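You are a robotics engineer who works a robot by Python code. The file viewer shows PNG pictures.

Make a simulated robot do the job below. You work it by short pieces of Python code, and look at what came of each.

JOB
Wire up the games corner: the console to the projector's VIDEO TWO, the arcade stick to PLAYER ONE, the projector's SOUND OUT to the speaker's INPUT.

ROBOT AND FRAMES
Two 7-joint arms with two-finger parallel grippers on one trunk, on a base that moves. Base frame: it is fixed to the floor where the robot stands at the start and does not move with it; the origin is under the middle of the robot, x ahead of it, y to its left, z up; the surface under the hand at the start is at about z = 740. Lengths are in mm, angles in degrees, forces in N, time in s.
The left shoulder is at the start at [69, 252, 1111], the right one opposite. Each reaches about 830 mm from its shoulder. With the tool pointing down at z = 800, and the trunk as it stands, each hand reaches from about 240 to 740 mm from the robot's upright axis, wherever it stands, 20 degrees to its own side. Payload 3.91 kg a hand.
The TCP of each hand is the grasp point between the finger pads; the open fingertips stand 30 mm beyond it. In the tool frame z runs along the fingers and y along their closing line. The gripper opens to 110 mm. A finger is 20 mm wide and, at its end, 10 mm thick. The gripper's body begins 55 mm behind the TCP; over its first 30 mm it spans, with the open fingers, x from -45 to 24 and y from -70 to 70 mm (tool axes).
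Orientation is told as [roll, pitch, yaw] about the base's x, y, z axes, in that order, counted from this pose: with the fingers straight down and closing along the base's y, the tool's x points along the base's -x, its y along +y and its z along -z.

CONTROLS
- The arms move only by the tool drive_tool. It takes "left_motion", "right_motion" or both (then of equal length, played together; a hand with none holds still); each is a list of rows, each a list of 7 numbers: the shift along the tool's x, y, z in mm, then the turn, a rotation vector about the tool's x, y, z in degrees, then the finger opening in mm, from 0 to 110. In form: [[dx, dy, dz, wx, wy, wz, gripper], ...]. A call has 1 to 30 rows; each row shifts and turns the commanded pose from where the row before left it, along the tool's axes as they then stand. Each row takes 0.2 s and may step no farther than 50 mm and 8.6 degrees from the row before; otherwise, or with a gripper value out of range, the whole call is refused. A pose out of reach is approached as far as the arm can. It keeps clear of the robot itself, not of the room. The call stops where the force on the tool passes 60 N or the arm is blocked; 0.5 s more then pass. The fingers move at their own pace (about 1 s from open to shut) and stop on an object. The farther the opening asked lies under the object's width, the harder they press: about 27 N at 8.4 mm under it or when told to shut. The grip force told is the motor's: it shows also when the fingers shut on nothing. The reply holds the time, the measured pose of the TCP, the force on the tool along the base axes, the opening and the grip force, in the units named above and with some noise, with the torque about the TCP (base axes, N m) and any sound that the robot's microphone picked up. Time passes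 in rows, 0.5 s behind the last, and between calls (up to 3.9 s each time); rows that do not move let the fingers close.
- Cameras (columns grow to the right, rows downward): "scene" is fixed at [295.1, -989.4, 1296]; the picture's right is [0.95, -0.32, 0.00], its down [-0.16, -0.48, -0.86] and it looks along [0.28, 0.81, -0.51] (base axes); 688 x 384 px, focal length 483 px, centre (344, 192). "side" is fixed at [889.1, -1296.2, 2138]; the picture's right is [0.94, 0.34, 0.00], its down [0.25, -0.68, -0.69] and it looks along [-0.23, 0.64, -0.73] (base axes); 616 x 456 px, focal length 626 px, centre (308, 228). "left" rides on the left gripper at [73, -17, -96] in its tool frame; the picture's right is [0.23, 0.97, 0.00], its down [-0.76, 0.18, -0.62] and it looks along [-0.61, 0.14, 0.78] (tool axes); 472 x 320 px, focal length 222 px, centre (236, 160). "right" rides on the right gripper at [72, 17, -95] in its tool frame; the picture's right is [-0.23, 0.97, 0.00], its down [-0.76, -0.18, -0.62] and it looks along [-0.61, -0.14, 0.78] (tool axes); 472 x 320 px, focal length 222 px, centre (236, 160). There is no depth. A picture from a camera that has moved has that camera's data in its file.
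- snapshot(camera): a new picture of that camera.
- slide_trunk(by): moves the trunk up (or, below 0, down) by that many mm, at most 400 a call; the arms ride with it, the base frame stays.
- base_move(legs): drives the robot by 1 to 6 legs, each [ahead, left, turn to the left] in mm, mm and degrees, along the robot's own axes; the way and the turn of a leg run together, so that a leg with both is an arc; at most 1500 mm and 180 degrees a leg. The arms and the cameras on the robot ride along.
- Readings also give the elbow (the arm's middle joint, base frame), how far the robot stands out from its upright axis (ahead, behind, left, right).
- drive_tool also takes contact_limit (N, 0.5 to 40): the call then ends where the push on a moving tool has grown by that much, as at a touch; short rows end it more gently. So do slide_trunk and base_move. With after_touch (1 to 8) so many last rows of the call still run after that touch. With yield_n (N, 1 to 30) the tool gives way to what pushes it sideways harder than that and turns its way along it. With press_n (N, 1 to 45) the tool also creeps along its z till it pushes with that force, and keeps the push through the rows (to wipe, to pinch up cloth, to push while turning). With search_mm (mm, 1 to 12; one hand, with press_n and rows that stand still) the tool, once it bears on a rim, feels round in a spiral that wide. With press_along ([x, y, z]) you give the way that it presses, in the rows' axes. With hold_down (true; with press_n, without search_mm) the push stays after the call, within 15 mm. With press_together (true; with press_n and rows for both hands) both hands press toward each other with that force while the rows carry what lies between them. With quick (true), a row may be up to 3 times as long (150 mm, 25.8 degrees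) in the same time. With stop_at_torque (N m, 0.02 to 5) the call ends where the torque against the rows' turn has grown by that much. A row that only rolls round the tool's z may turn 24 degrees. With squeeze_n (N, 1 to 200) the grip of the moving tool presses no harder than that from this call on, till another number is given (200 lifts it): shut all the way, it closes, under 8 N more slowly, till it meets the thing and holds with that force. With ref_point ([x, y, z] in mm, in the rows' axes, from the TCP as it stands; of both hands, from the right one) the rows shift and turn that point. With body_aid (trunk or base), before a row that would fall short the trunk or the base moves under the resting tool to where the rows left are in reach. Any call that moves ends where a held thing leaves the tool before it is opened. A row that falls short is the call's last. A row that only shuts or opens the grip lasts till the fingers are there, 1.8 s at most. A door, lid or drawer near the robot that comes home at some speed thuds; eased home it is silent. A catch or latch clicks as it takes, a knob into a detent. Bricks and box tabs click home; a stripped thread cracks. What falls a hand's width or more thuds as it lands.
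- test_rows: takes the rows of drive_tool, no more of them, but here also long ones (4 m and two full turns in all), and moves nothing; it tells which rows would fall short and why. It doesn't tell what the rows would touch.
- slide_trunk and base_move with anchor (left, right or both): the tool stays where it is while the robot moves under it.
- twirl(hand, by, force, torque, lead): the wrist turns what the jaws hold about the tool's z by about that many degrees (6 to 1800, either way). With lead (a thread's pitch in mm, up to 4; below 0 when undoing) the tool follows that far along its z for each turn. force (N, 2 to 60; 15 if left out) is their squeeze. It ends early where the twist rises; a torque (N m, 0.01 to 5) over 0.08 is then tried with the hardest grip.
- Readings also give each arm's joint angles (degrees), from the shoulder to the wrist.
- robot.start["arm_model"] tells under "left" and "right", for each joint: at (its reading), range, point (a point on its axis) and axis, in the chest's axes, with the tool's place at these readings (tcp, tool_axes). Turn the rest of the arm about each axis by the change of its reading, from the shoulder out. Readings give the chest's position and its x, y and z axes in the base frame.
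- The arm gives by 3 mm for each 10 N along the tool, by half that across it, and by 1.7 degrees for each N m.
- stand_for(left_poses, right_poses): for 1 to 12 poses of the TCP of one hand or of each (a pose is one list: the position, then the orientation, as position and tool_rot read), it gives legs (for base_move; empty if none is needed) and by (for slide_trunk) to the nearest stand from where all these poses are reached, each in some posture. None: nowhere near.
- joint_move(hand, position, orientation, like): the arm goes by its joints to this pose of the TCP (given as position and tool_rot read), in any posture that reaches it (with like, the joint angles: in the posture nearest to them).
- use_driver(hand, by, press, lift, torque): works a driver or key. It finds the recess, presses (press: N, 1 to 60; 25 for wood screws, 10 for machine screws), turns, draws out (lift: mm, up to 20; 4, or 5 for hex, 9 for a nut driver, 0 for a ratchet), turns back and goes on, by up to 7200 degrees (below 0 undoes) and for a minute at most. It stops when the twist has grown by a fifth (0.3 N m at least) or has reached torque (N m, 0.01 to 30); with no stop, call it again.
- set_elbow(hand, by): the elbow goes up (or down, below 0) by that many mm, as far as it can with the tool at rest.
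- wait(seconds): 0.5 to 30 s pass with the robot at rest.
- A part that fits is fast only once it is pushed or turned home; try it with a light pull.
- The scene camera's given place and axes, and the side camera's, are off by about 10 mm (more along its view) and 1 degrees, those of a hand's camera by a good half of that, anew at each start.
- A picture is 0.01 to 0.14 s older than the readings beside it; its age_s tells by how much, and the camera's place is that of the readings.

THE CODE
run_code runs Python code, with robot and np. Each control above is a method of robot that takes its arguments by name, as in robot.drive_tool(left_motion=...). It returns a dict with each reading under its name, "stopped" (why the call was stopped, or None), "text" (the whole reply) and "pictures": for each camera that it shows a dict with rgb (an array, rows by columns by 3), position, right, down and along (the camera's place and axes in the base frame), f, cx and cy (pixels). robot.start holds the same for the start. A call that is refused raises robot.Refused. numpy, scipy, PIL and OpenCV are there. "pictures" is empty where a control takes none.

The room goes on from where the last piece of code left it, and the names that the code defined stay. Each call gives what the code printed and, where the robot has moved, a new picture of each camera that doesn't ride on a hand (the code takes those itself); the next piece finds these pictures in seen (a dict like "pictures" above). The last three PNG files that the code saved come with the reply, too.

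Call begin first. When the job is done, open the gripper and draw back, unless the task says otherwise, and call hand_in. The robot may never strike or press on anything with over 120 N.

Request:
begin()

```text
The code runs in /workdir/runs/start0.
t: 0.0
left_position: [488.4, 161.3, 1088.8]
left_tool_rot: [0.0, 0.0, 0.1]
left_contact_force: [0.0, 0.5, 0.4]
left_torque: [0.01, 0.0, -0.01]
left_finger_gap: 109.8
left_gripper_force: 0.0
left_joint angles: [137.1, 35.8, -85.2, 99.5, -72.6, 102.4, -113.7]
left_elbow: [341.1, 422.3, 1201.9]
right_position: [371.4, -220.1, 1042.4]
right_tool_rot: [0.0, 0.0, 0.1]
right_contact_force: [-1.3, 0.2, 0.1]
right_torque: [0.04, -0.01, -0.01]
right_finger_gap: 110.2
right_gripper_force: 0.0
right_joint angles: [111.2, 49.3, -55.6, 129.5, -75.0, 114.9, -98.0]
right_elbow: [304.8, -488.4, 1095.9]
trunk travel left (down, up): [-375.0, 139.0]
robot x, y, heading: [-0.4, 0.0, -0.0]
stands out: [536.0, 300.0, 490.0, 564.0]
chest position: [50.6, 0.3, 1120.6]
chest axes: [[0.8749, 0.0, -0.4843], [0.0, 1.0, 0.0], [0.4843, 0.0, 0.8749]]
at 0 s; pictures: scene, side
```

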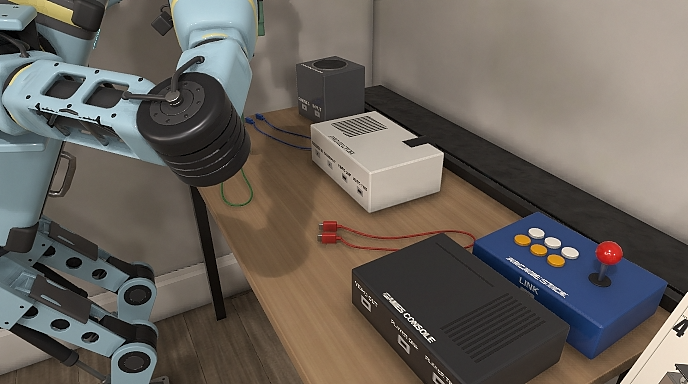

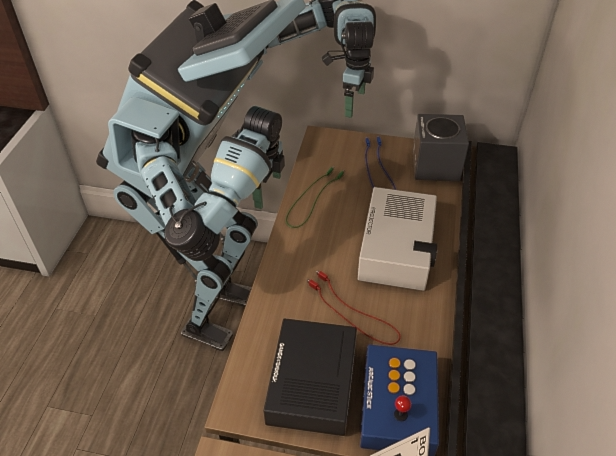

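```python
from PIL import Image
import cv2, json
print(robot.start.keys())
def save(p,name,s=2):
    im=Image.fromarray(p['rgb']); im=im.resize((im.width*s,im.height*s),Image.LANCZOS); im.save(name)
P={}
for c in ['left','right','scene','side']:
    r=robot.snapshot(camera=c); P[c]=r['pictures'][c]
    print(c,{k:v for k,v in P[c].items() if k!='rgb'})
save(P['left'],'l.png',2);save(P['right'],'r.png',2);save(P['scene'],'s.png',2)
print(robot.start['arm_model'])
print(r.keys())
```

```text
dict_keys(['stopped', 'text', 't', 'left_position', 'left_tool_rot', 'left_contact_force', 'left_torque', 'left_finger_gap', 'left_gripper_force', 'left_joint angles', 'left_elbow', 'right_position', 'right_tool_rot', 'right_contact_force', 'right_torque', 'right_finger_gap', 'right_gripper_force', 'right_joint angles', 'right_elbow', 'trunk travel left (down, up)', 'robot x, y, heading', 'stands out', 'chest position', 'chest axes', 'pictures', 'arm_model'])
left {'position': array([ 415.8,  144.4, 1183.7]), 'right': array([-0.2291,  0.9734, -0.0014]), 'down': array([0.7589, 0.1794, 0.6261]), 'along': array([ 0.6097,  0.1423, -0.7798]), 'f': 221.7, 'cx': 236.0, 'cy': 160.0, 'age_s': 0.103}
right {'position': array([ 300.4, -203.5, 1137.7]), 'right': array([0.2277, 0.9737, 0.0012]), 'down': array([ 0.7614, -0.1788,  0.6231]), 'along': array([ 0.6069, -0.141 , -0.7822]), 'f': 221.7, 'cx': 236.0, 'cy': 160.0, 'age_s': 0.104}
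scene {'position': array([ 295.1, -989.4, 1296. ]), 'right': array([ 0.946 , -0.3241,  0.    ]), 'down': array([-0.1647, -0.4807, -0.8613]), 'along': array([ 0.2792,  0.8148, -0.5082]), 'f': 482.6, 'cx': 344.0, 'cy': 192.0, 'age_s': 0.116}
side {'position': array([  889.1, -1296.2,  2138. ]), 'right': array([0.9395, 0.3426, 0.    ]), 'down': array([ 0.2493, -0.6836, -0.686 ]), 'along': array([-0.235 ,  0.6445, -0.7276]), 'f': 626.4, 'cx': 308.0, 'cy': 228.0, 'age_s': 0.086}
{'left': {'at': [137.11, 35.84, -85.22, 99.53, -72.59, 102.41, -113.73], 'range': [[-66.0, 170.0], [-23.0, 147.0], [-147.0, 147.0], [2.0, 144.0], [-164.0, 164.0], [-115.0, 115.0], [-172.0, 172.0]], 'point': [[20.0, 182.0, 0.0], [20.0, 252.0, 0.0], [75.1, 310.5, 59.3], [213.7, 422.6, 212.2], [255.3, 348.1, 269.5], [305.4, 161.5, 348.7], [332.1, 161.4, 300.6]], 'axis': [[0.0, -1.0, 0.0], [-0.7327, 0.0, 0.6805], [-0.5517, -0.5856, -0.594], [0.7634, -0.0676, -0.6424], [-0.2401, 0.8936, -0.3793], [0.8006, 0.4033, 0.4432], [-0.4845, 0.0006, 0.8748]], 'slides': [False, False, False, False, False, False, False], 'tcp': [397.5, 161.3, 182.5], 'tool_axes': [[-0.8748, -0.0009, -0.4845], [-0.0005, 1.0, -0.001], [0.4845, -0.0006, -0.8748]]}, 'right': {'at': [111.21, 49.33, -55.65, 129.49, -75.03, 114.94, -98.03], 'range': [[-66.0, 170.0], [-23.0, 147.0], [-147.0, 147.0], [2.0, 144.0], [-164.0, 164.0], [-115.0, 115.0], [-172.0, 172.0]], 'point': [[20.0, -182.0, 0.0], [20.0, -252.0, 0.0], [80.7, -327.7, 23.5], [233.6, -488.3, 101.1], [245.7, -407.3, 163.2], [226.2, -219.8, 253.2], [252.8, -219.8, 205.1]], 'axis': [[0.0, -1.0, 0.0], [0.3618, 0.0, -0.9323], [0.6076, -0.7584, 0.2358], [-0.6977, -0.3678, 0.6148], [-0.0935, 0.8976, 0.4308], [-0.8664, 0.1398, -0.4794], [0.4842, 0.0007, -0.875]], 'slides': [False, False, False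, False, False, False, False], 'tcp': [318.2, -219.7, 87.0], 'tool_axes': [[-0.875, 0.0002, -0.4842], [-0.0002, 1.0, 0.0007], [0.4842, 0.0007, -0.875]]}}
dict_keys(['stopped', 'text', 'taken', 'pictures'])
at 0 s; pictures: l.png, r.png, s.png
```

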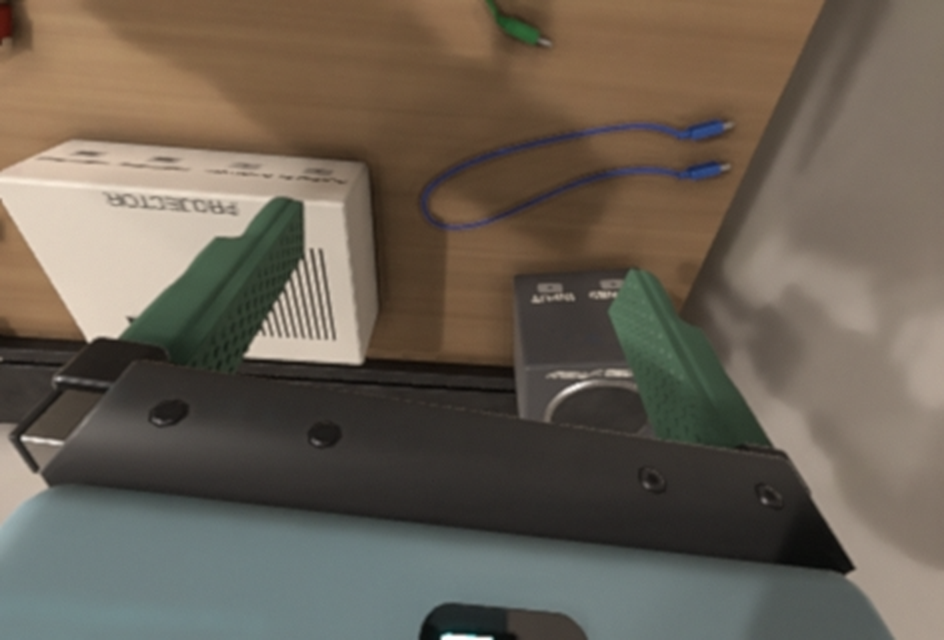

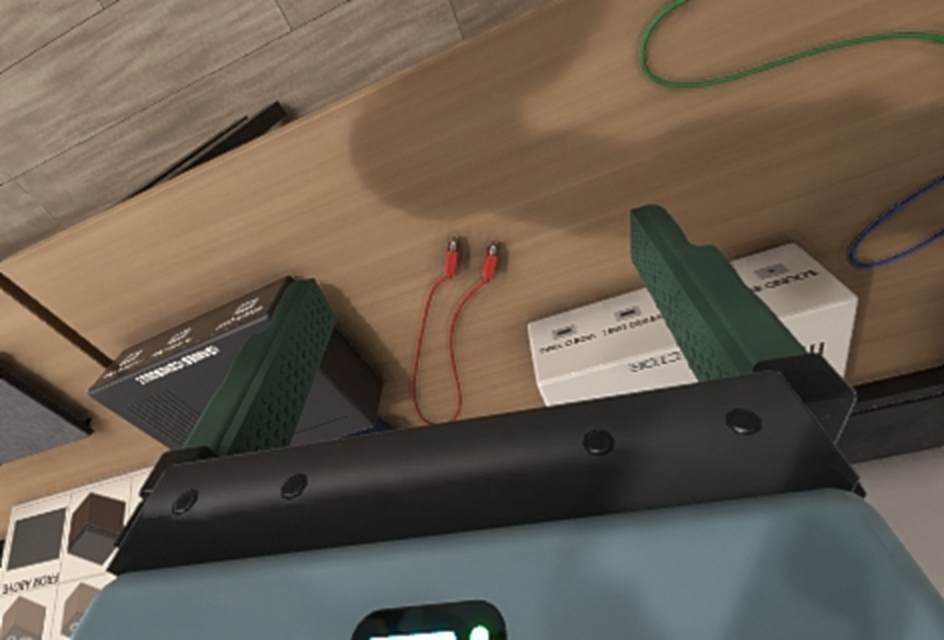

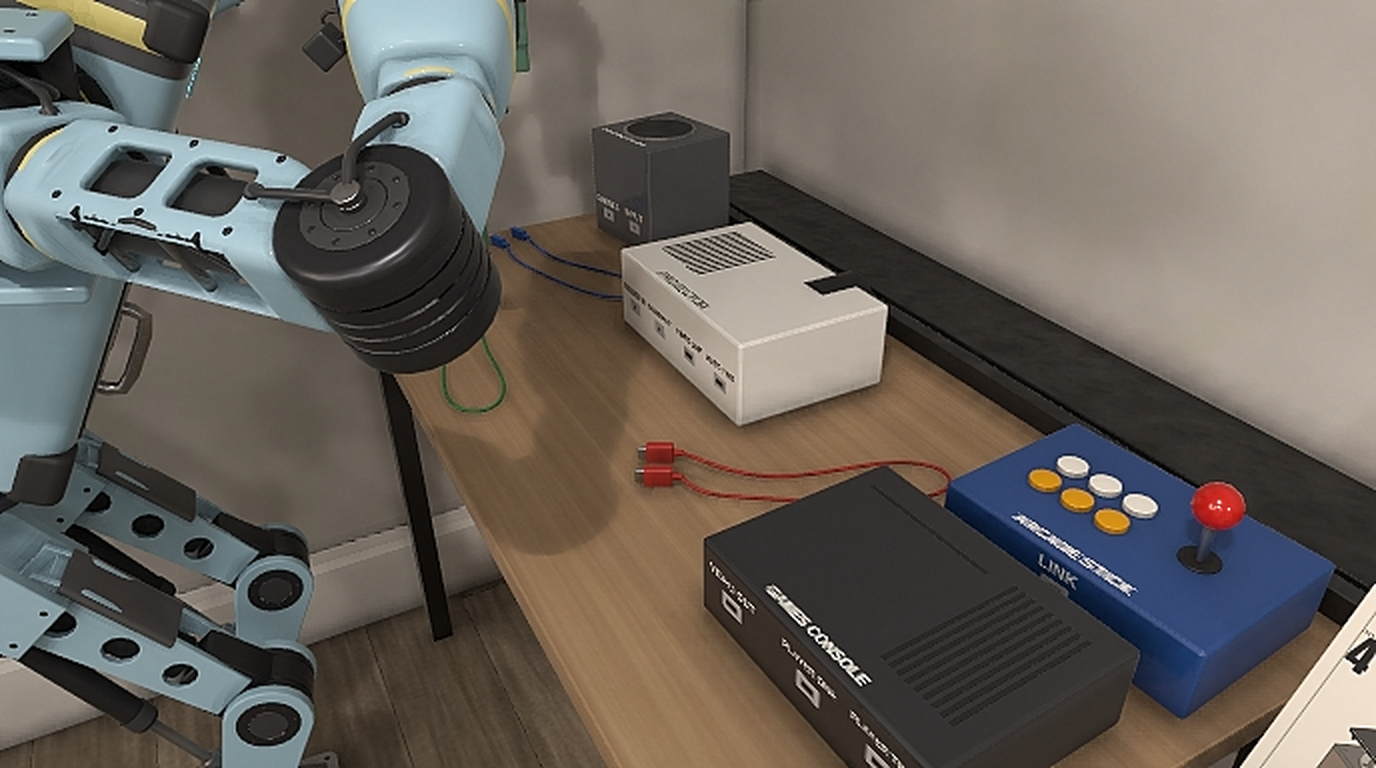

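```python
from scipy.spatial.transform import Rotation as Rot
def ray(p,u,v):
    d=p['along']+p['right']*(u-p['cx'])/p['f']+p['down']*(v-p['cy'])/p['f']
    return np.array(p['position']),d/np.linalg.norm(d)
def onz(p,u,v,z=740):
    o,d=ray(p,u,v); return o+d*(z-o[2])/d[2]
def proj(p,X):
    q=np.array(X,float)-p['position']; z=q@p['along']
    return np.array([p['cx']+p['f']*(q@p['right'])/z,p['cy']+p['f']*(q@p['down'])/z])
def tri(obs):
    A=np.zeros((3,3));b=np.zeros(3)
    for p,u,v in obs:
        o,d=ray(p,u,v);M=np.eye(3)-np.outer(d,d);A+=M;b+=M@o
    X=np.linalg.solve(A,b)
    return X,[np.round(proj(p,X)-[u,v],1) for p,u,v in obs]
def crop(p,box,name,s=6):
    im=Image.fromarray(p['rgb']).crop(box); im=im.resize((im.width*s,im.height*s),Image.BICUBIC); im.save(name)
np.set_printoptions(precision=1,suppress=True)
def topview(p,z,name,x0=200,x1=900,y0=-750,y1=500,s=1):
    xs=np.arange(x1,x0,-1/s); ys=np.arange(y1,y0,-1/s)
    X,Y=np.meshgrid(xs,ys,indexing='ij')
    q=np.stack([X,Y,np.full_like(X,z)],-1)-p['position']
    zz=q@p['along'];u=p['cx']+p['f']*(q@p['right'])/zz;v=p['cy']+p['f']*(q@p['down'])/zz
    im=cv2.remap(p['rgb'],(u-.5).astype(np.float32),(v-.5).astype(np.float32),cv2.INTER_CUBIC)
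    for x in range(int(np.ceil(x0/100))*100,int(x1)+1,100):
        r=int((x1-x)*s);cv2.line(im,(0,r),(im.shape[1],r),(255,255,0),1);cv2.putText(im,str(x),(2,r-2),0,.4,(255,255,0))
    for y in range(int(np.ceil(y0/100))*100,int(y1)+1,100):
        c=int((y1-y)*s);cv2.line(im,(c,0),(c,im.shape[0]),(255,255,0),1);cv2.putText(im,str(y),(c+2,12),0,.4,(255,255,0))
    Image.fromarray(im).save(name)
topview(P['side'],740,'a.png')
topview(P['scene'],740,'b.png')
crop(P['side'],(200,100,540,456),'c.png',3)
```

```text
at 0 s; pictures: a.png, b.png, c.png
```

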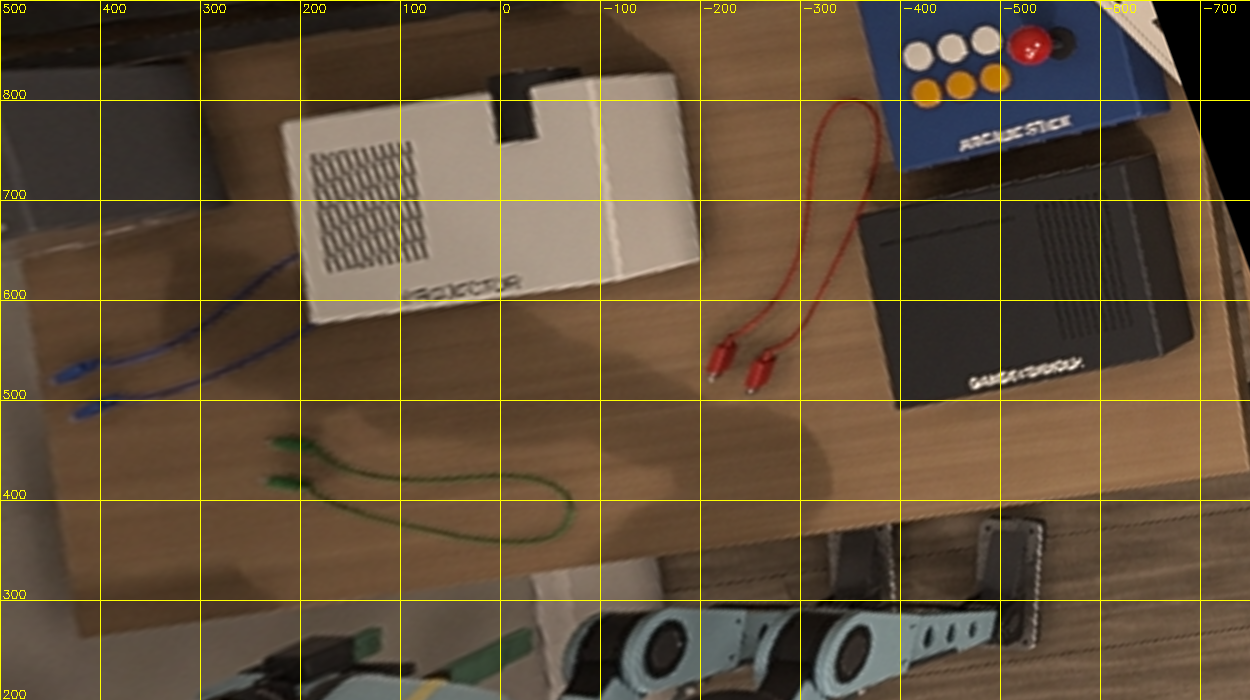

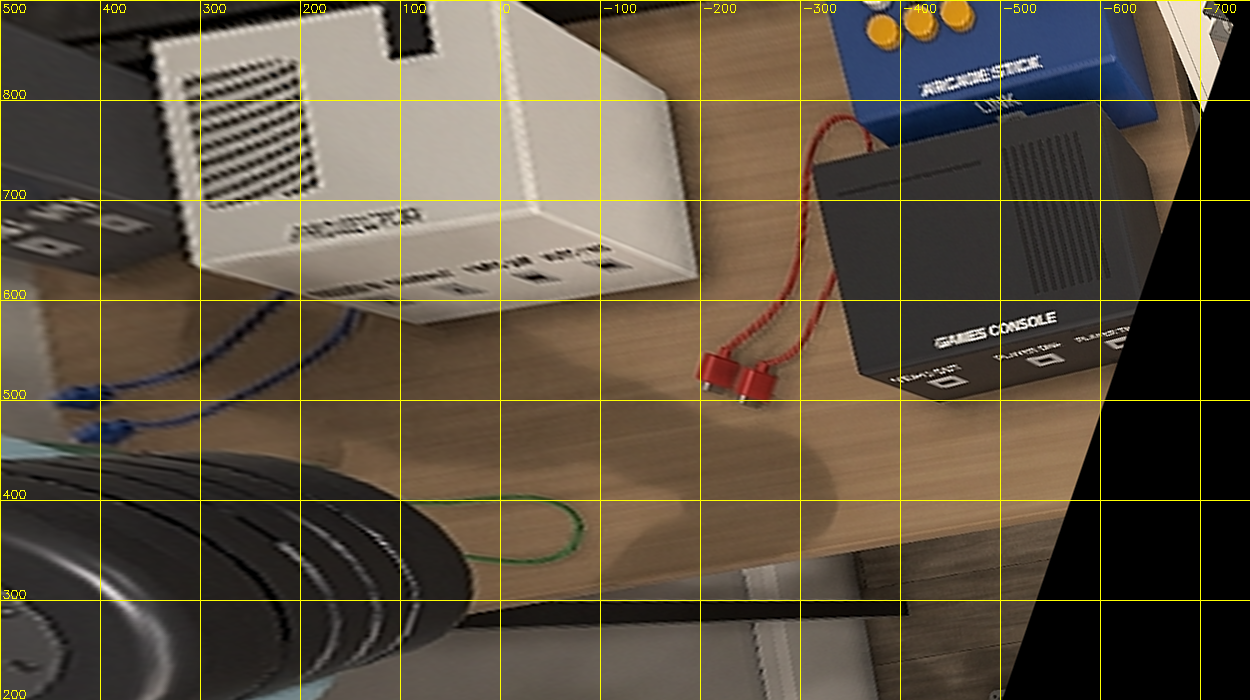

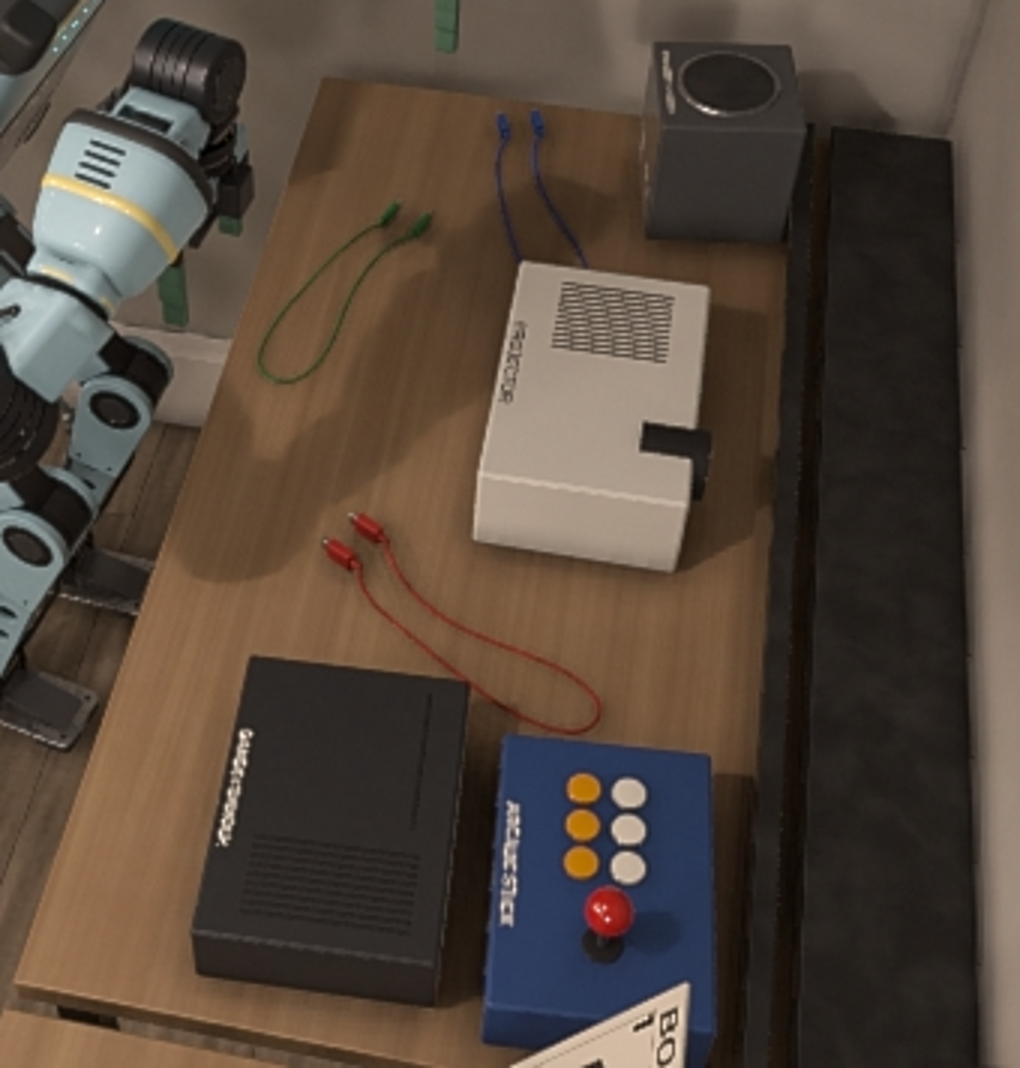

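```python
sd=P['side'];sc=P['scene']
print('wall/floor',onz(sd,82,212,0),onz(sd,268,243,0))
print('table corners',onz(sd,308,126),onz(sd,206,427), onz(sd,468,142), onz(sd,448,400))
def cs(u,v): return (sd,200+u/3,100+v/3)
def c2(u,v): return (sc,u/2,v/2)
for n,a,b in [('proj FR top',cs(477,476),c2(741,347)),('proj FR bot',cs(474,539),c2(742,424)),('proj BR top',cs(690,504),c2(886,306)),('proj FL top',cs(521,263),c2(622,250)),
 ('cons FL top',cs(251,657),c2(704,540)),('cons BL top',cs(469,682),c2(886,466)),('cons BR top',cs(439,961),c2(1138,655)),
 ('stick FL top',cs(506,733),c2(948,485)),('stick BL top',cs(712,754),c2(1077,423)),('stick FR top',cs(483,1012),c2(1195,667)),
 ('spk FR top',cs(650,126),c2(648,149)),('spk BR top',cs(803,129),c2(729,133)),('spk FL top',cs(654,42),c2(592,127)),('ball',cs(609,911),c2(1218,505))]:
    print(n,*tri([a,b]))
crop(sd,(0,0,330,330),'a.png',3)
```

```text
wall/floor [-858.2  324.7    0. ] [ 58.6 445.9   0. ]
table corners [263.5 419.4 740. ] [ 432.6 -746.9  740. ] [824.5 526.5 740. ] [ 955.4 -482.1  740. ]
proj FR top [ 632.3 -185.6  822.3] [array([-0.7, -2. ]), array([2., 2.])]
proj FR bot [ 635.6 -184.7  728. ] [array([-0.4, -1.5]), array([1.5, 1.5])]
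proj BR top [ 823.3 -146.1  819. ] [array([-0.8, -2.7]), array([2.4, 2.5])]
proj FL top [589.1 110.4 817.8] [array([-1. , -1.9]), array([2.1, 1.7])]
cons FL top [ 504.1 -427.6  794. ] [array([-0.3, -1.6]), array([1.8, 2. ])]
cons BL top [ 689.4 -388.7  796.8] [array([-0.3, -1.9]), array([1.9, 2.2])]
cons BR top [ 743.9 -640.8  795.8] [array([ 0.2, -1.5]), array([1.6, 2.2])]
stick FL top [ 732.8 -421.9  788.8] [array([-0.2, -1.9]), array([1.8, 2.2])]
stick BL top [ 899.2 -383.   792.7] [array([-0.3, -2.8]), array([2.5, 2.8])]
stick FR top [ 785.3 -657.5  781.8] [array([ 0.4, -3.3]), array([3.6, 4.7])]
spk FR top [675.7 280.7 891. ] [array([-0.8, -1.5]), array([1.5, 1.3])]
spk BR top [825.4 349.5 879.2] [array([-1.1, -2.2]), array([2. , 1.8])]
spk FL top [640.1 447.6 878.3] [array([-1.5, -2.4]), array([2.5, 2. ])]
ball [ 855.5 -581.6  850.2] [array([ 0.1, -3.4]), array([3.5, 4. ])]
at 0 s; pictures: a.png
```

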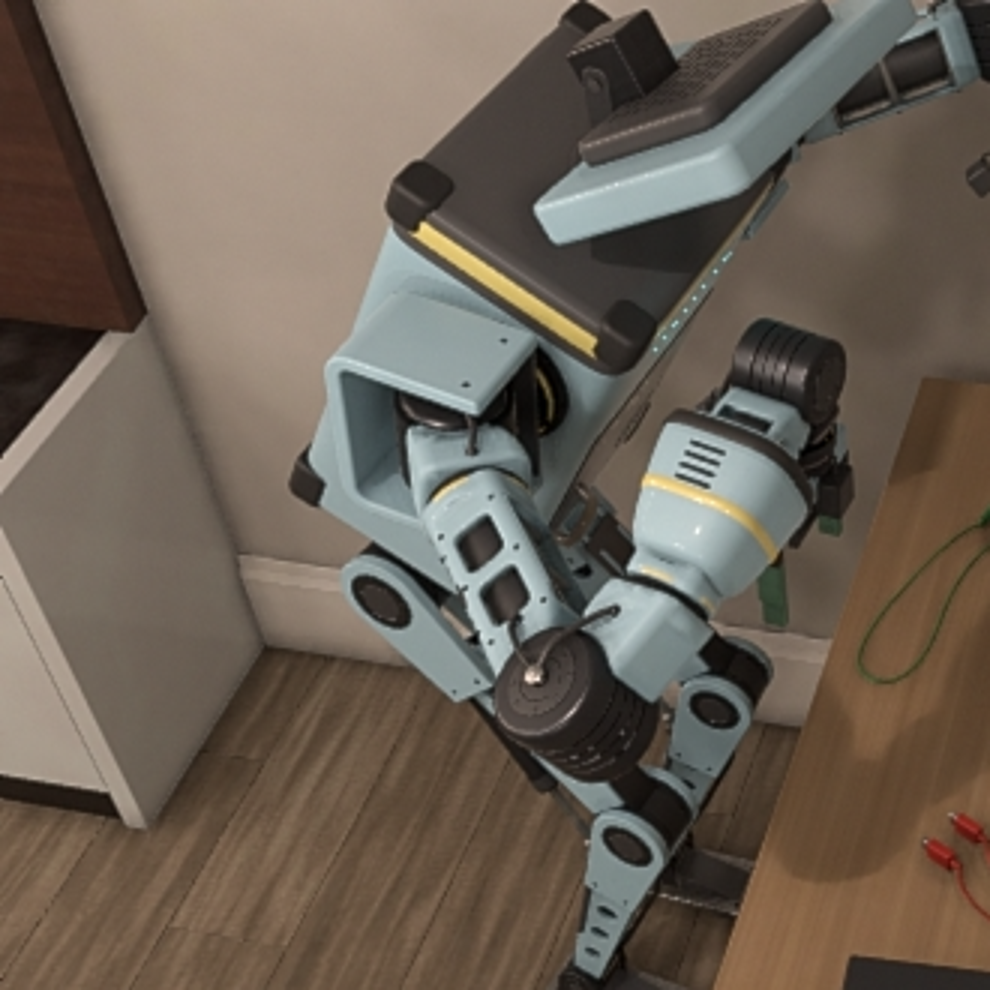

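```python
R0=np.diag([-1.,1,-1])
def rot2R(r): return Rot.from_euler('xyz',r,degrees=True).as_matrix()@R0
def R2rot(R): return Rot.from_matrix(R@R0).as_euler('xyz',degrees=True)
S=dict(robot.start); GAP={'left':110,'right':110}
def upd(r):
    for k,v in r.items():
        if k not in('pictures',): S[k]=v
    return r
def pose(h): return np.array(S[h+'_position'],float),rot2R(S[h+'_tool_rot'])
def show(h=None):
    for a in ([h] if h else ['left','right']):
        print(a,'p',S[a+'_position'],'r',S[a+'_tool_rot'],'F',S[a+'_contact_force'],'T',S[a+'_torque'],'gap',S[a+'_finger_gap'],'gf',S[a+'_gripper_force'],'elb',S[a+'_elbow'],'q',S[a+'_joint angles'])
    print('t',S['t'],'stopped',S['stopped'])
def mkrows(p0,Ra,p1,Rb,g,step=35,astep=7,n=None):
    rv=Rot.from_matrix(Ra.T@Rb).as_rotvec()
    if n is None: n=max(1,int(np.ceil(np.linalg.norm(p1-p0)/step)),int(np.ceil(np.degrees(np.linalg.norm(rv))/astep)))
    rows=[];Rc=Ra.copy();dR=Rot.from_rotvec(rv/n).as_matrix()
    for i in range(n):
        rows.append([*map(float,Rc.T@(p1-p0)/n),*map(float,np.degrees(rv/n)),float(g)]);Rc=Rc@dR
    return rows
def drive(h,rows,**kw):
    r=None
    for i in range(0,len(rows),30):
        r=upd(robot.drive_tool(**{h+'_motion':rows[i:i+30]},**kw))
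        if r['stopped']: print('STOP:',r['stopped']);break
    GAP[h]=rows[-1][6]
    return r
def go(h,p=None,rot=None,g=None,step=35,astep=7,test=False,**kw):
    p0,Ra=pose(h)
    p1=p0 if p is None else np.array(p,float)
    Rb=Ra if rot is None else (rot if np.shape(rot)==(3,3) else rot2R(rot))
    rows=mkrows(p0,Ra,p1,Rb,GAP[h] if g is None else g,step,astep)
    if test: 
        if len(rows)>30: rows=mkrows(p0,Ra,p1,Rb,GAP[h],n=30)
        t=robot.test_rows(**{h+'_motion':rows}); print(t['text']); return t
    return drive(h,rows,**kw)
ALL=[]
def snap(c,name=None,s=2,flip=True):
    r=robot.snapshot(camera=c);p=dict(r['pictures'][c]);p['cam']=c
    if c in('left','right'): p['tp'],p['tR']=pose(c);p['gap']=S[c+'_finger_gap']
    ALL.append(p);p['id']=len(ALL)-1
    if name: save(p,name,s)
    print('pic',p['id'],c)
    return p
r=upd(robot.base_move(legs=[[0,-220,0]]));print(r['text'])
```

```text
t: 2.7
left_position: [486.9, -60.1, 1087.6]
left_tool_rot: [-0.1, 0.0, 0.1]
left_contact_force: [0.2, 0.7, 0.2]
left_torque: [-0.03, -0.01, 0.0]
left_finger_gap: 109.8
left_gripper_force: 0.1
left_joint angles: [137.1, 35.9, -85.2, 99.5, -72.6, 102.4, -113.7]
left_elbow: [342.2, 199.4, 1204.5]
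right_position: [372.5, -442.0, 1042.3]
right_tool_rot: [0.0, 0.0, 0.0]
right_contact_force: [0.2, 0.5, -0.5]
right_torque: [0.0, 0.0, -0.01]
right_finger_gap: 110.2
right_gripper_force: 0.0
right_joint angles: [111.2, 49.3, -55.6, 129.5, -75.0, 114.9, -98.0]
right_elbow: [303.1, -712.6, 1095.5]
trunk travel left (down, up): [-375.0, 139.0]
robot x, y, heading: [-2.6, -228.0, -0.0]
stands out: [536.0, 300.0, 491.0, 563.0]
chest position: [51.5, -222.0, 1120.9]
chest axes: [[0.8749, -0.0017, -0.4843], [0.0015, 1.0, -0.0009], [0.4843, 0.0, 0.8749]]
at 3 s; pictures: scene, side
```

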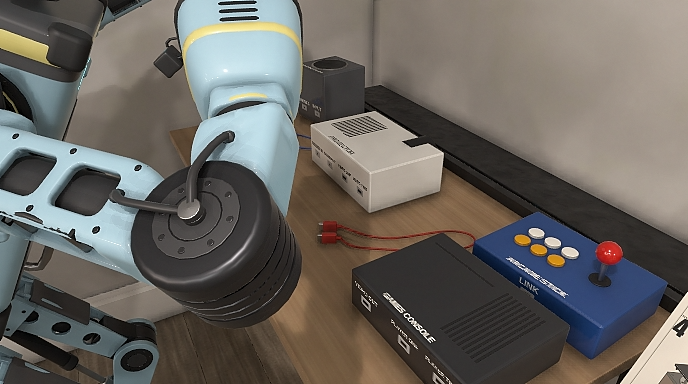

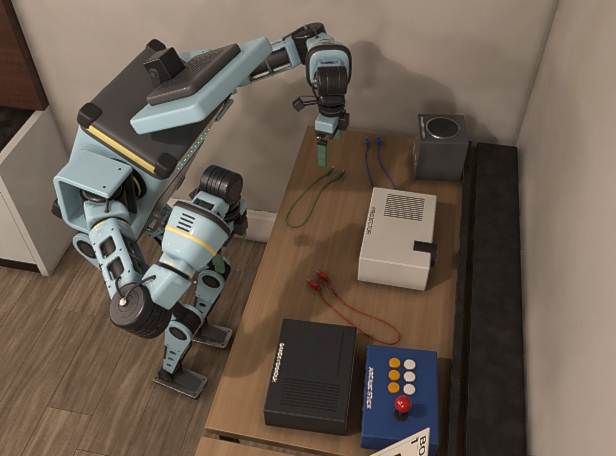

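```python
go('left',[520,-50,830],[0,-25,8],test=True)
go('right',[440,-540,830],[0,-25,10],test=True)
go('left',[520,-50,840],[0,-25,8]);go('right',[440,-540,840],[0,-25,10]);show()
a=snap('left');b=snap('right')
def savef(p,name,s=3,box=None):
    im=Image.fromarray(p['rgb'])
    if box: im=im.crop(box)
    im=im.resize((im.width*s,im.height*s),Image.BICUBIC).rotate(180); im.save(name)
savef(a,'a.png');savef(b,'b.png')
```

```text
every row is in reach
every row is in reach
left p [521.0, -52.9, 839.2] r [-0.2, -25.1, 7.8] F [0.1, 0.1, 0.3] T [-0.01, 0.02, 0.0] gap 109.8 gf 0.1 elb [339.9, 220.9, 1081.9] q [115.4, 40.0, -103.1, 115.0, -124.9, 75.9, -89.8]
right p [441.4, -538.5, 838.8] r [0.0, -25.1, 10.1] F [1.2, -0.6, 0.0] T [-0.01, -0.01, 0.01] gap 110.2 gf 0.3 elb [167.8, -791.3, 1050.9] q [85.5, 75.0, -73.3, 131.4, -126.1, 66.9, -129.2]
t 7.1 stopped None
pic 0 left
pic 1 right
at 7 s; pictures: scene, side, a.png, b.png
```

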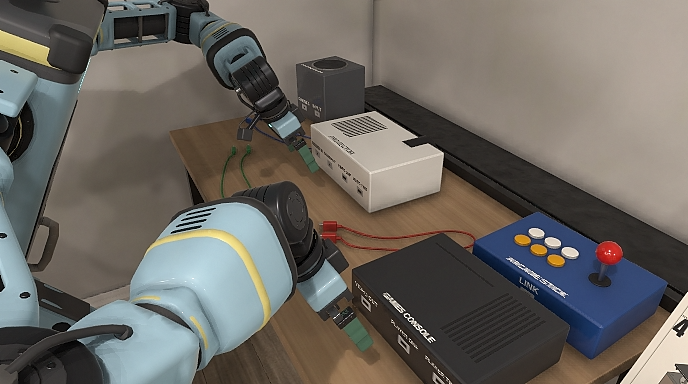

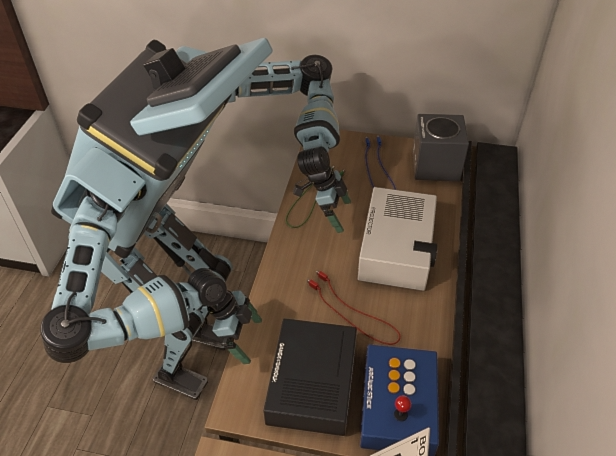

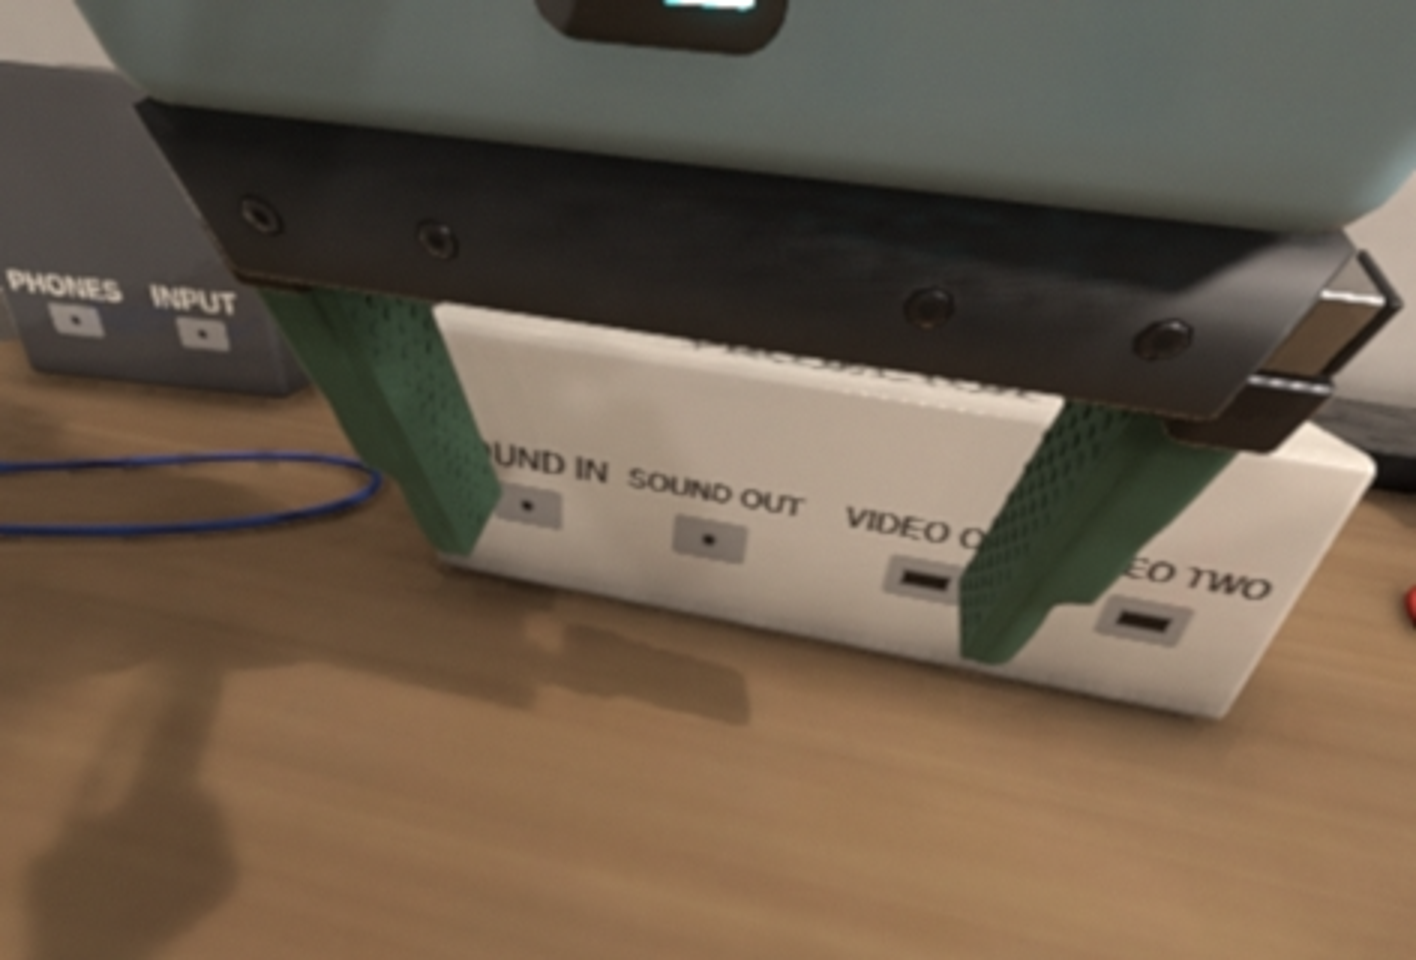

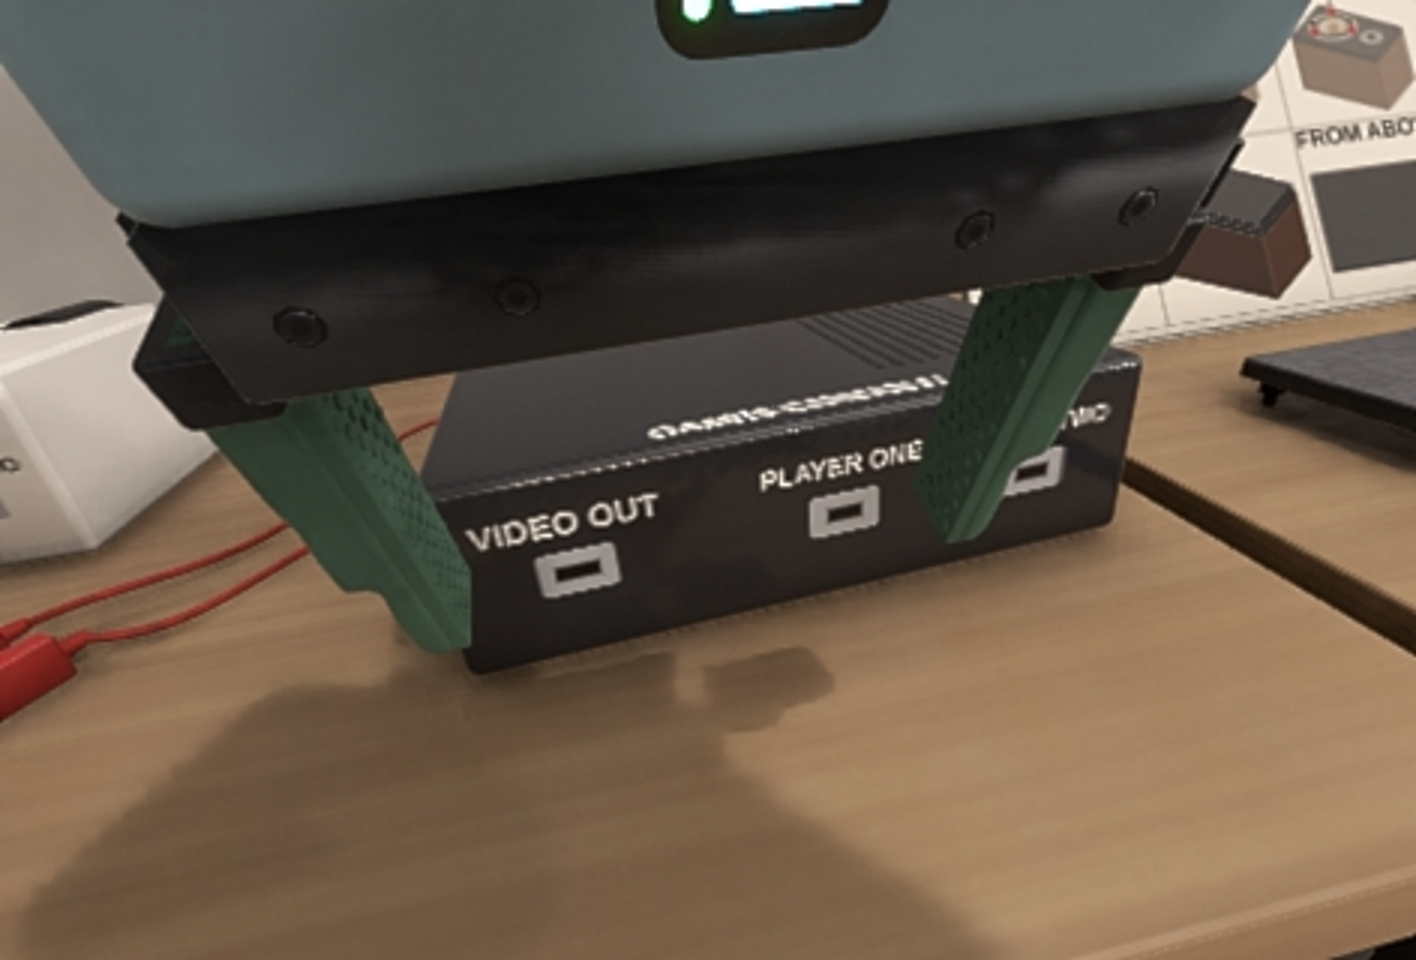

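```python
def flip(p):
    if p.get('fl'): return p
    p['rgb']=np.ascontiguousarray(p['rgb'][::-1,::-1]);p['right']=-p['right'];p['down']=-p['down'];p['fl']=True;return p
for p in ALL: flip(p)
def snap(c,name=None,s=3):
    r=robot.snapshot(camera=c);p=dict(r['pictures'][c]);p['cam']=c
    if c in('left','right'):
        p['tp'],p['tR']=pose(c);p['gap']=S[c+'_finger_gap'];flip(p)
    ALL.append(p);p['id']=len(ALL)-1
    if name: sv(p,name,s)
    print('pic',p['id'],c)
    return p
def sv(p,name,s=3,box=None,pts=None,grid=0,gamma=1):
    a=p['rgb']
    if gamma!=1: a=(255*(a/255.)**gamma).astype(np.uint8)
    im=Image.fromarray(a)
    if box is None: box=(0,0,im.width,im.height)
    im=im.crop(box);im=np.array(im.resize((im.width*s,im.height*s),Image.BICUBIC))
    if grid:
        for u in range(int(np.ceil(box[0]/grid))*grid,box[2],grid):
            c=(u-box[0])*s;cv2.line(im,(c,0),(c,8),(255,255,0),1);cv2.putText(im,str(u),(c+2,20),0,.4,(255,255,0))
        for v in range(int(np.ceil(box[1]/grid))*grid,box[3],grid):
            c=(v-box[1])*s;cv2.line(im,(0,c),(8,c),(255,255,0),1);cv2.putText(im,str(v),(10,c+4),0,.4,(255,255,0))
    if pts is not None:
        for q in pts:
            c=(int(round((q[0]-box[0])*s)),int(round((q[1]-box[1])*s)));cv2.drawMarker(im,c,(0,255,255),cv2.MARKER_CROSS,9,1)
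    Image.fromarray(im).save(name)
go('left',[440,190,830],[0,-10,8]);
go('right',[440,-400,860],[0,-25,5]);go('right',[510,-240,800],[0,-15,0]);show()
a=snap('left','a.png');b=snap('right','b.png')
```

```text
left p [438.7, 189.9, 833.0] r [0.1, -9.9, 8.1] F [0.5, -0.1, 0.4] T [0.04, 0.01, 0.02] gap 109.8 gf 0.0 elb [158.4, 349.1, 1101.6] q [115.2, 79.4, -103.2, 117.5, -106.3, 69.0, -130.2]
right p [510.5, -241.3, 797.0] r [0.1, -14.8, 0.1] F [-0.2, -0.5, -1.2] T [0.0, 0.05, 0.01] gap 110.2 gf 0.0 elb [362.4, -531.6, 962.8] q [90.5, 14.6, -78.1, 94.8, -131.3, 92.0, -105.4]
t 12.2 stopped None
pic 2 left
pic 3 right
at 12 s; pictures: scene, side, a.png, b.png
```

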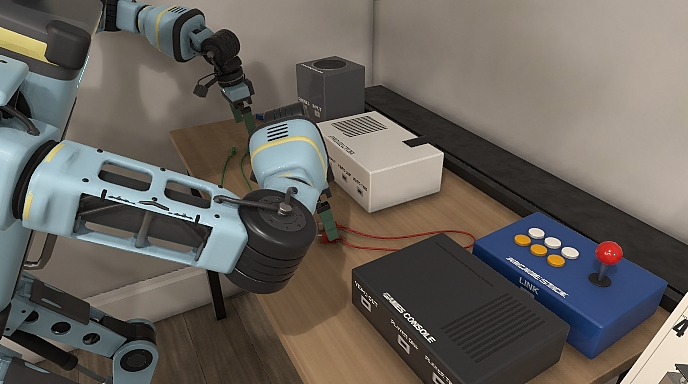

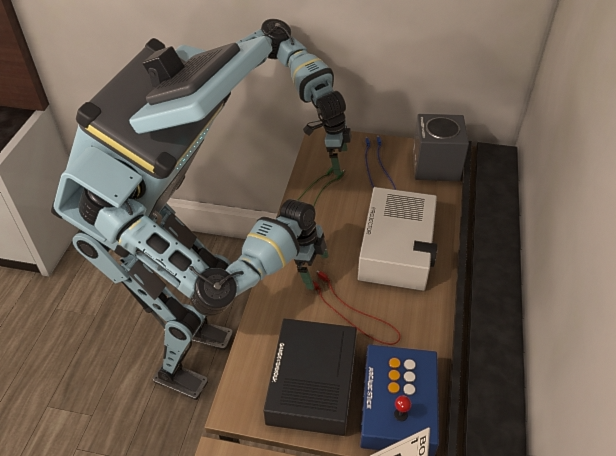

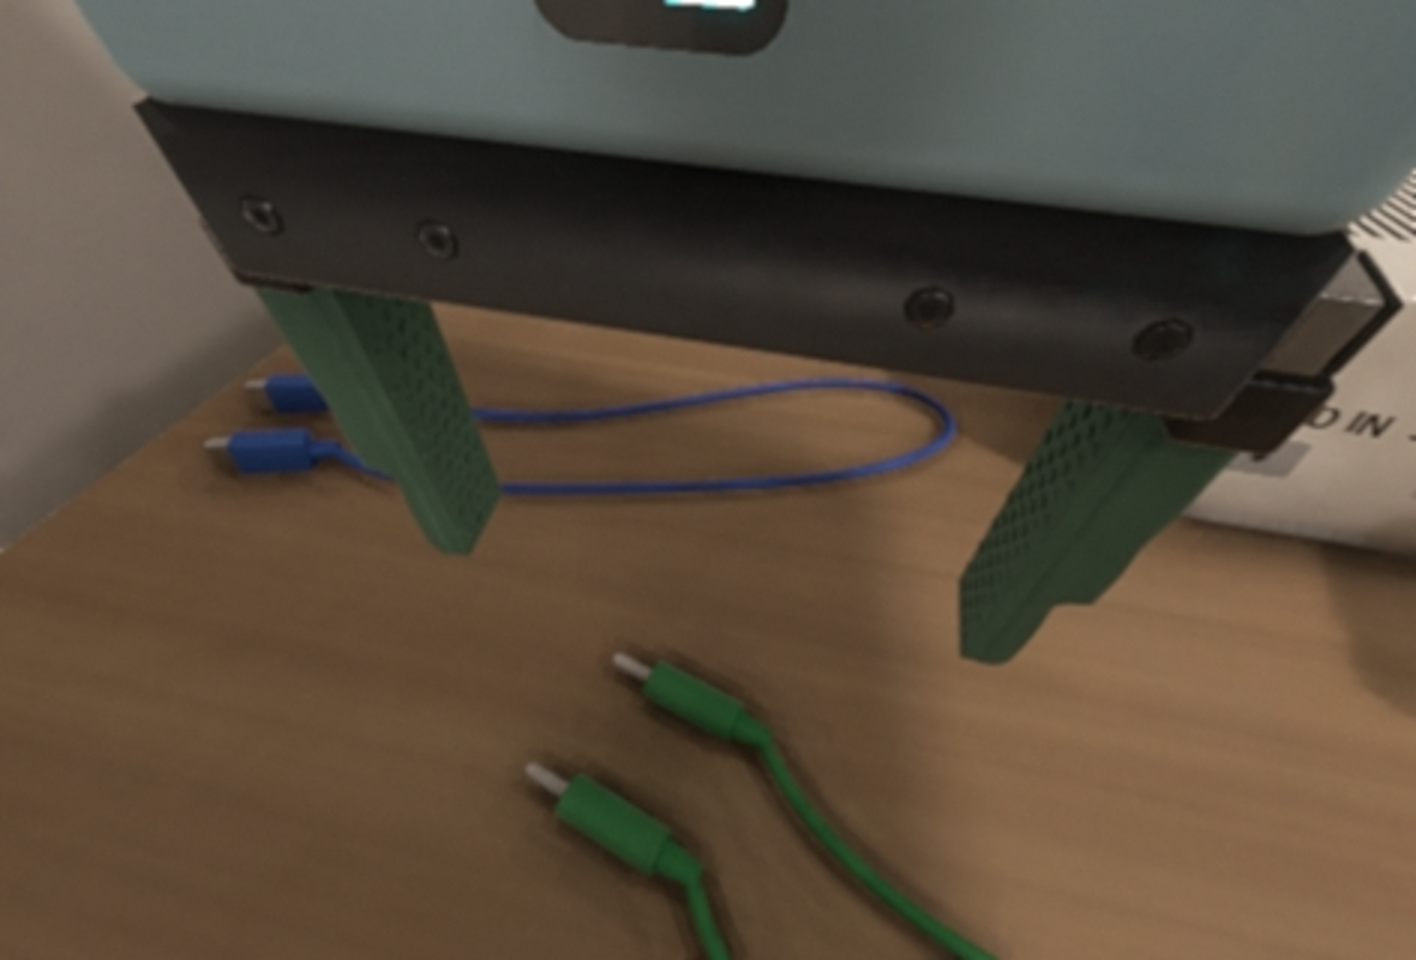

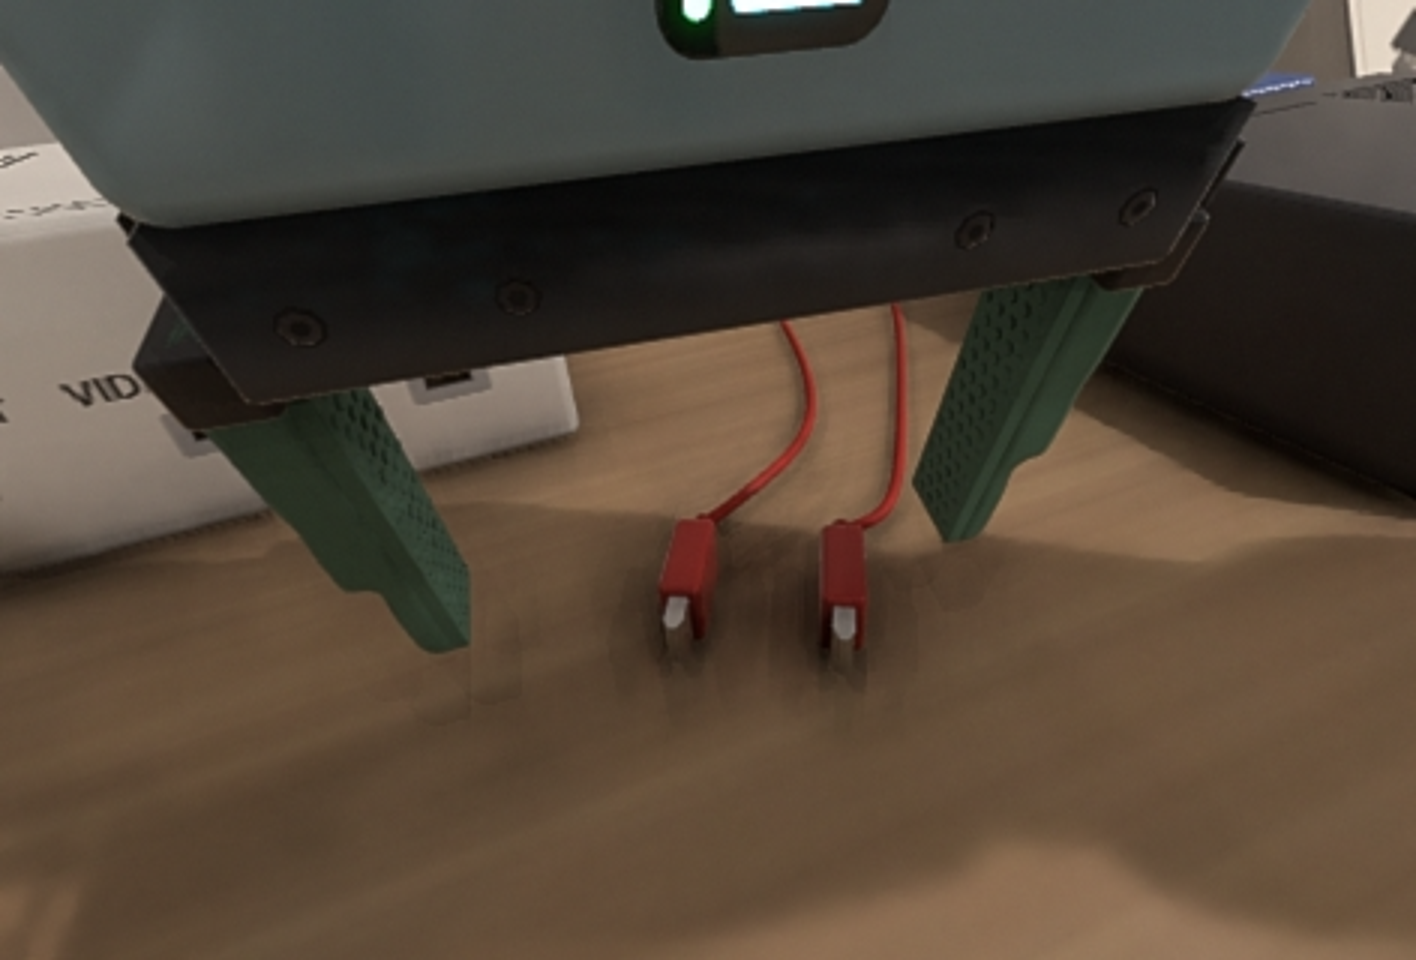

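```python
go('right',[500,-200,850],[0,-15,0])
views=[([540,-140,800],[0,-35,8]),([530,-180,830],[0,-20,45]),([520,-110,830],[20,-25,15]),([510,-60,840],[0,-20,-25]),([520,-110,830],[-20,-25,5]),([530,-110,820],[0,5,8]),([470,-110,830],[0,-45,8])]
ids=[]
for p_,r_ in views:
    go('right',p_,r_);upd(robot.wait(seconds=0.5));print(S['right_position'],S['right_tool_rot'],S['right_contact_force']);ids.append(snap('right')['id'])
def mosaic(ids,name,cols=3,s=1,pts=None):
    ims=[]
    for i in ids:
        im=cv2.resize(ALL[i]['rgb'],None,fx=s,fy=s,interpolation=cv2.INTER_CUBIC);cv2.putText(im,str(i),(5,20),0,.6,(255,255,0),2)
        if pts:
            for q in pts.get(i,[]): cv2.drawMarker(im,(int(q[0]*s),int(q[1]*s)),(0,255,255),cv2.MARKER_CROSS,7,1)
        ims.append(im)
    while len(ims)%cols: ims.append(np.zeros_like(ims[0]))
    Image.fromarray(np.vstack([np.hstack(ims[i:i+cols]) for i in range(0,len(ims),cols)])).save(name)
mosaic(ids,'a.png');sv(ALL[ids[0]],'b.png',3)
```

```text
[542.3, -141.2, 800.0] [-0.1, -35.0, 8.0] [0.6, 0.0, -0.8]
pic 4 right
[527.3, -177.6, 830.6] [-0.1, -20.2, 44.7] [0.2, -0.5, 0.2]
pic 5 right
[521.1, -110.8, 828.9] [20.0, -24.7, 15.0] [-0.7, 0.7, -0.6]
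pic 6 right
[509.7, -64.0, 838.1] [2.4, -20.3, -20.4] [-0.6, 0.5, -0.7]
pic 7 right
[520.2, -110.6, 831.1] [-20.0, -24.8, 5.0] [0.0, 0.4, 0.3]
pic 8 right
[530.7, -110.0, 818.3] [0.2, 4.9, 8.1] [-0.3, 0.6, -0.2]
pic 9 right
[468.3, -108.1, 830.5] [0.1, -45.0, 7.9] [0.1, -0.4, 0.7]
pic 10 right
at 28 s; pictures: scene, side, a.png, b.png
```

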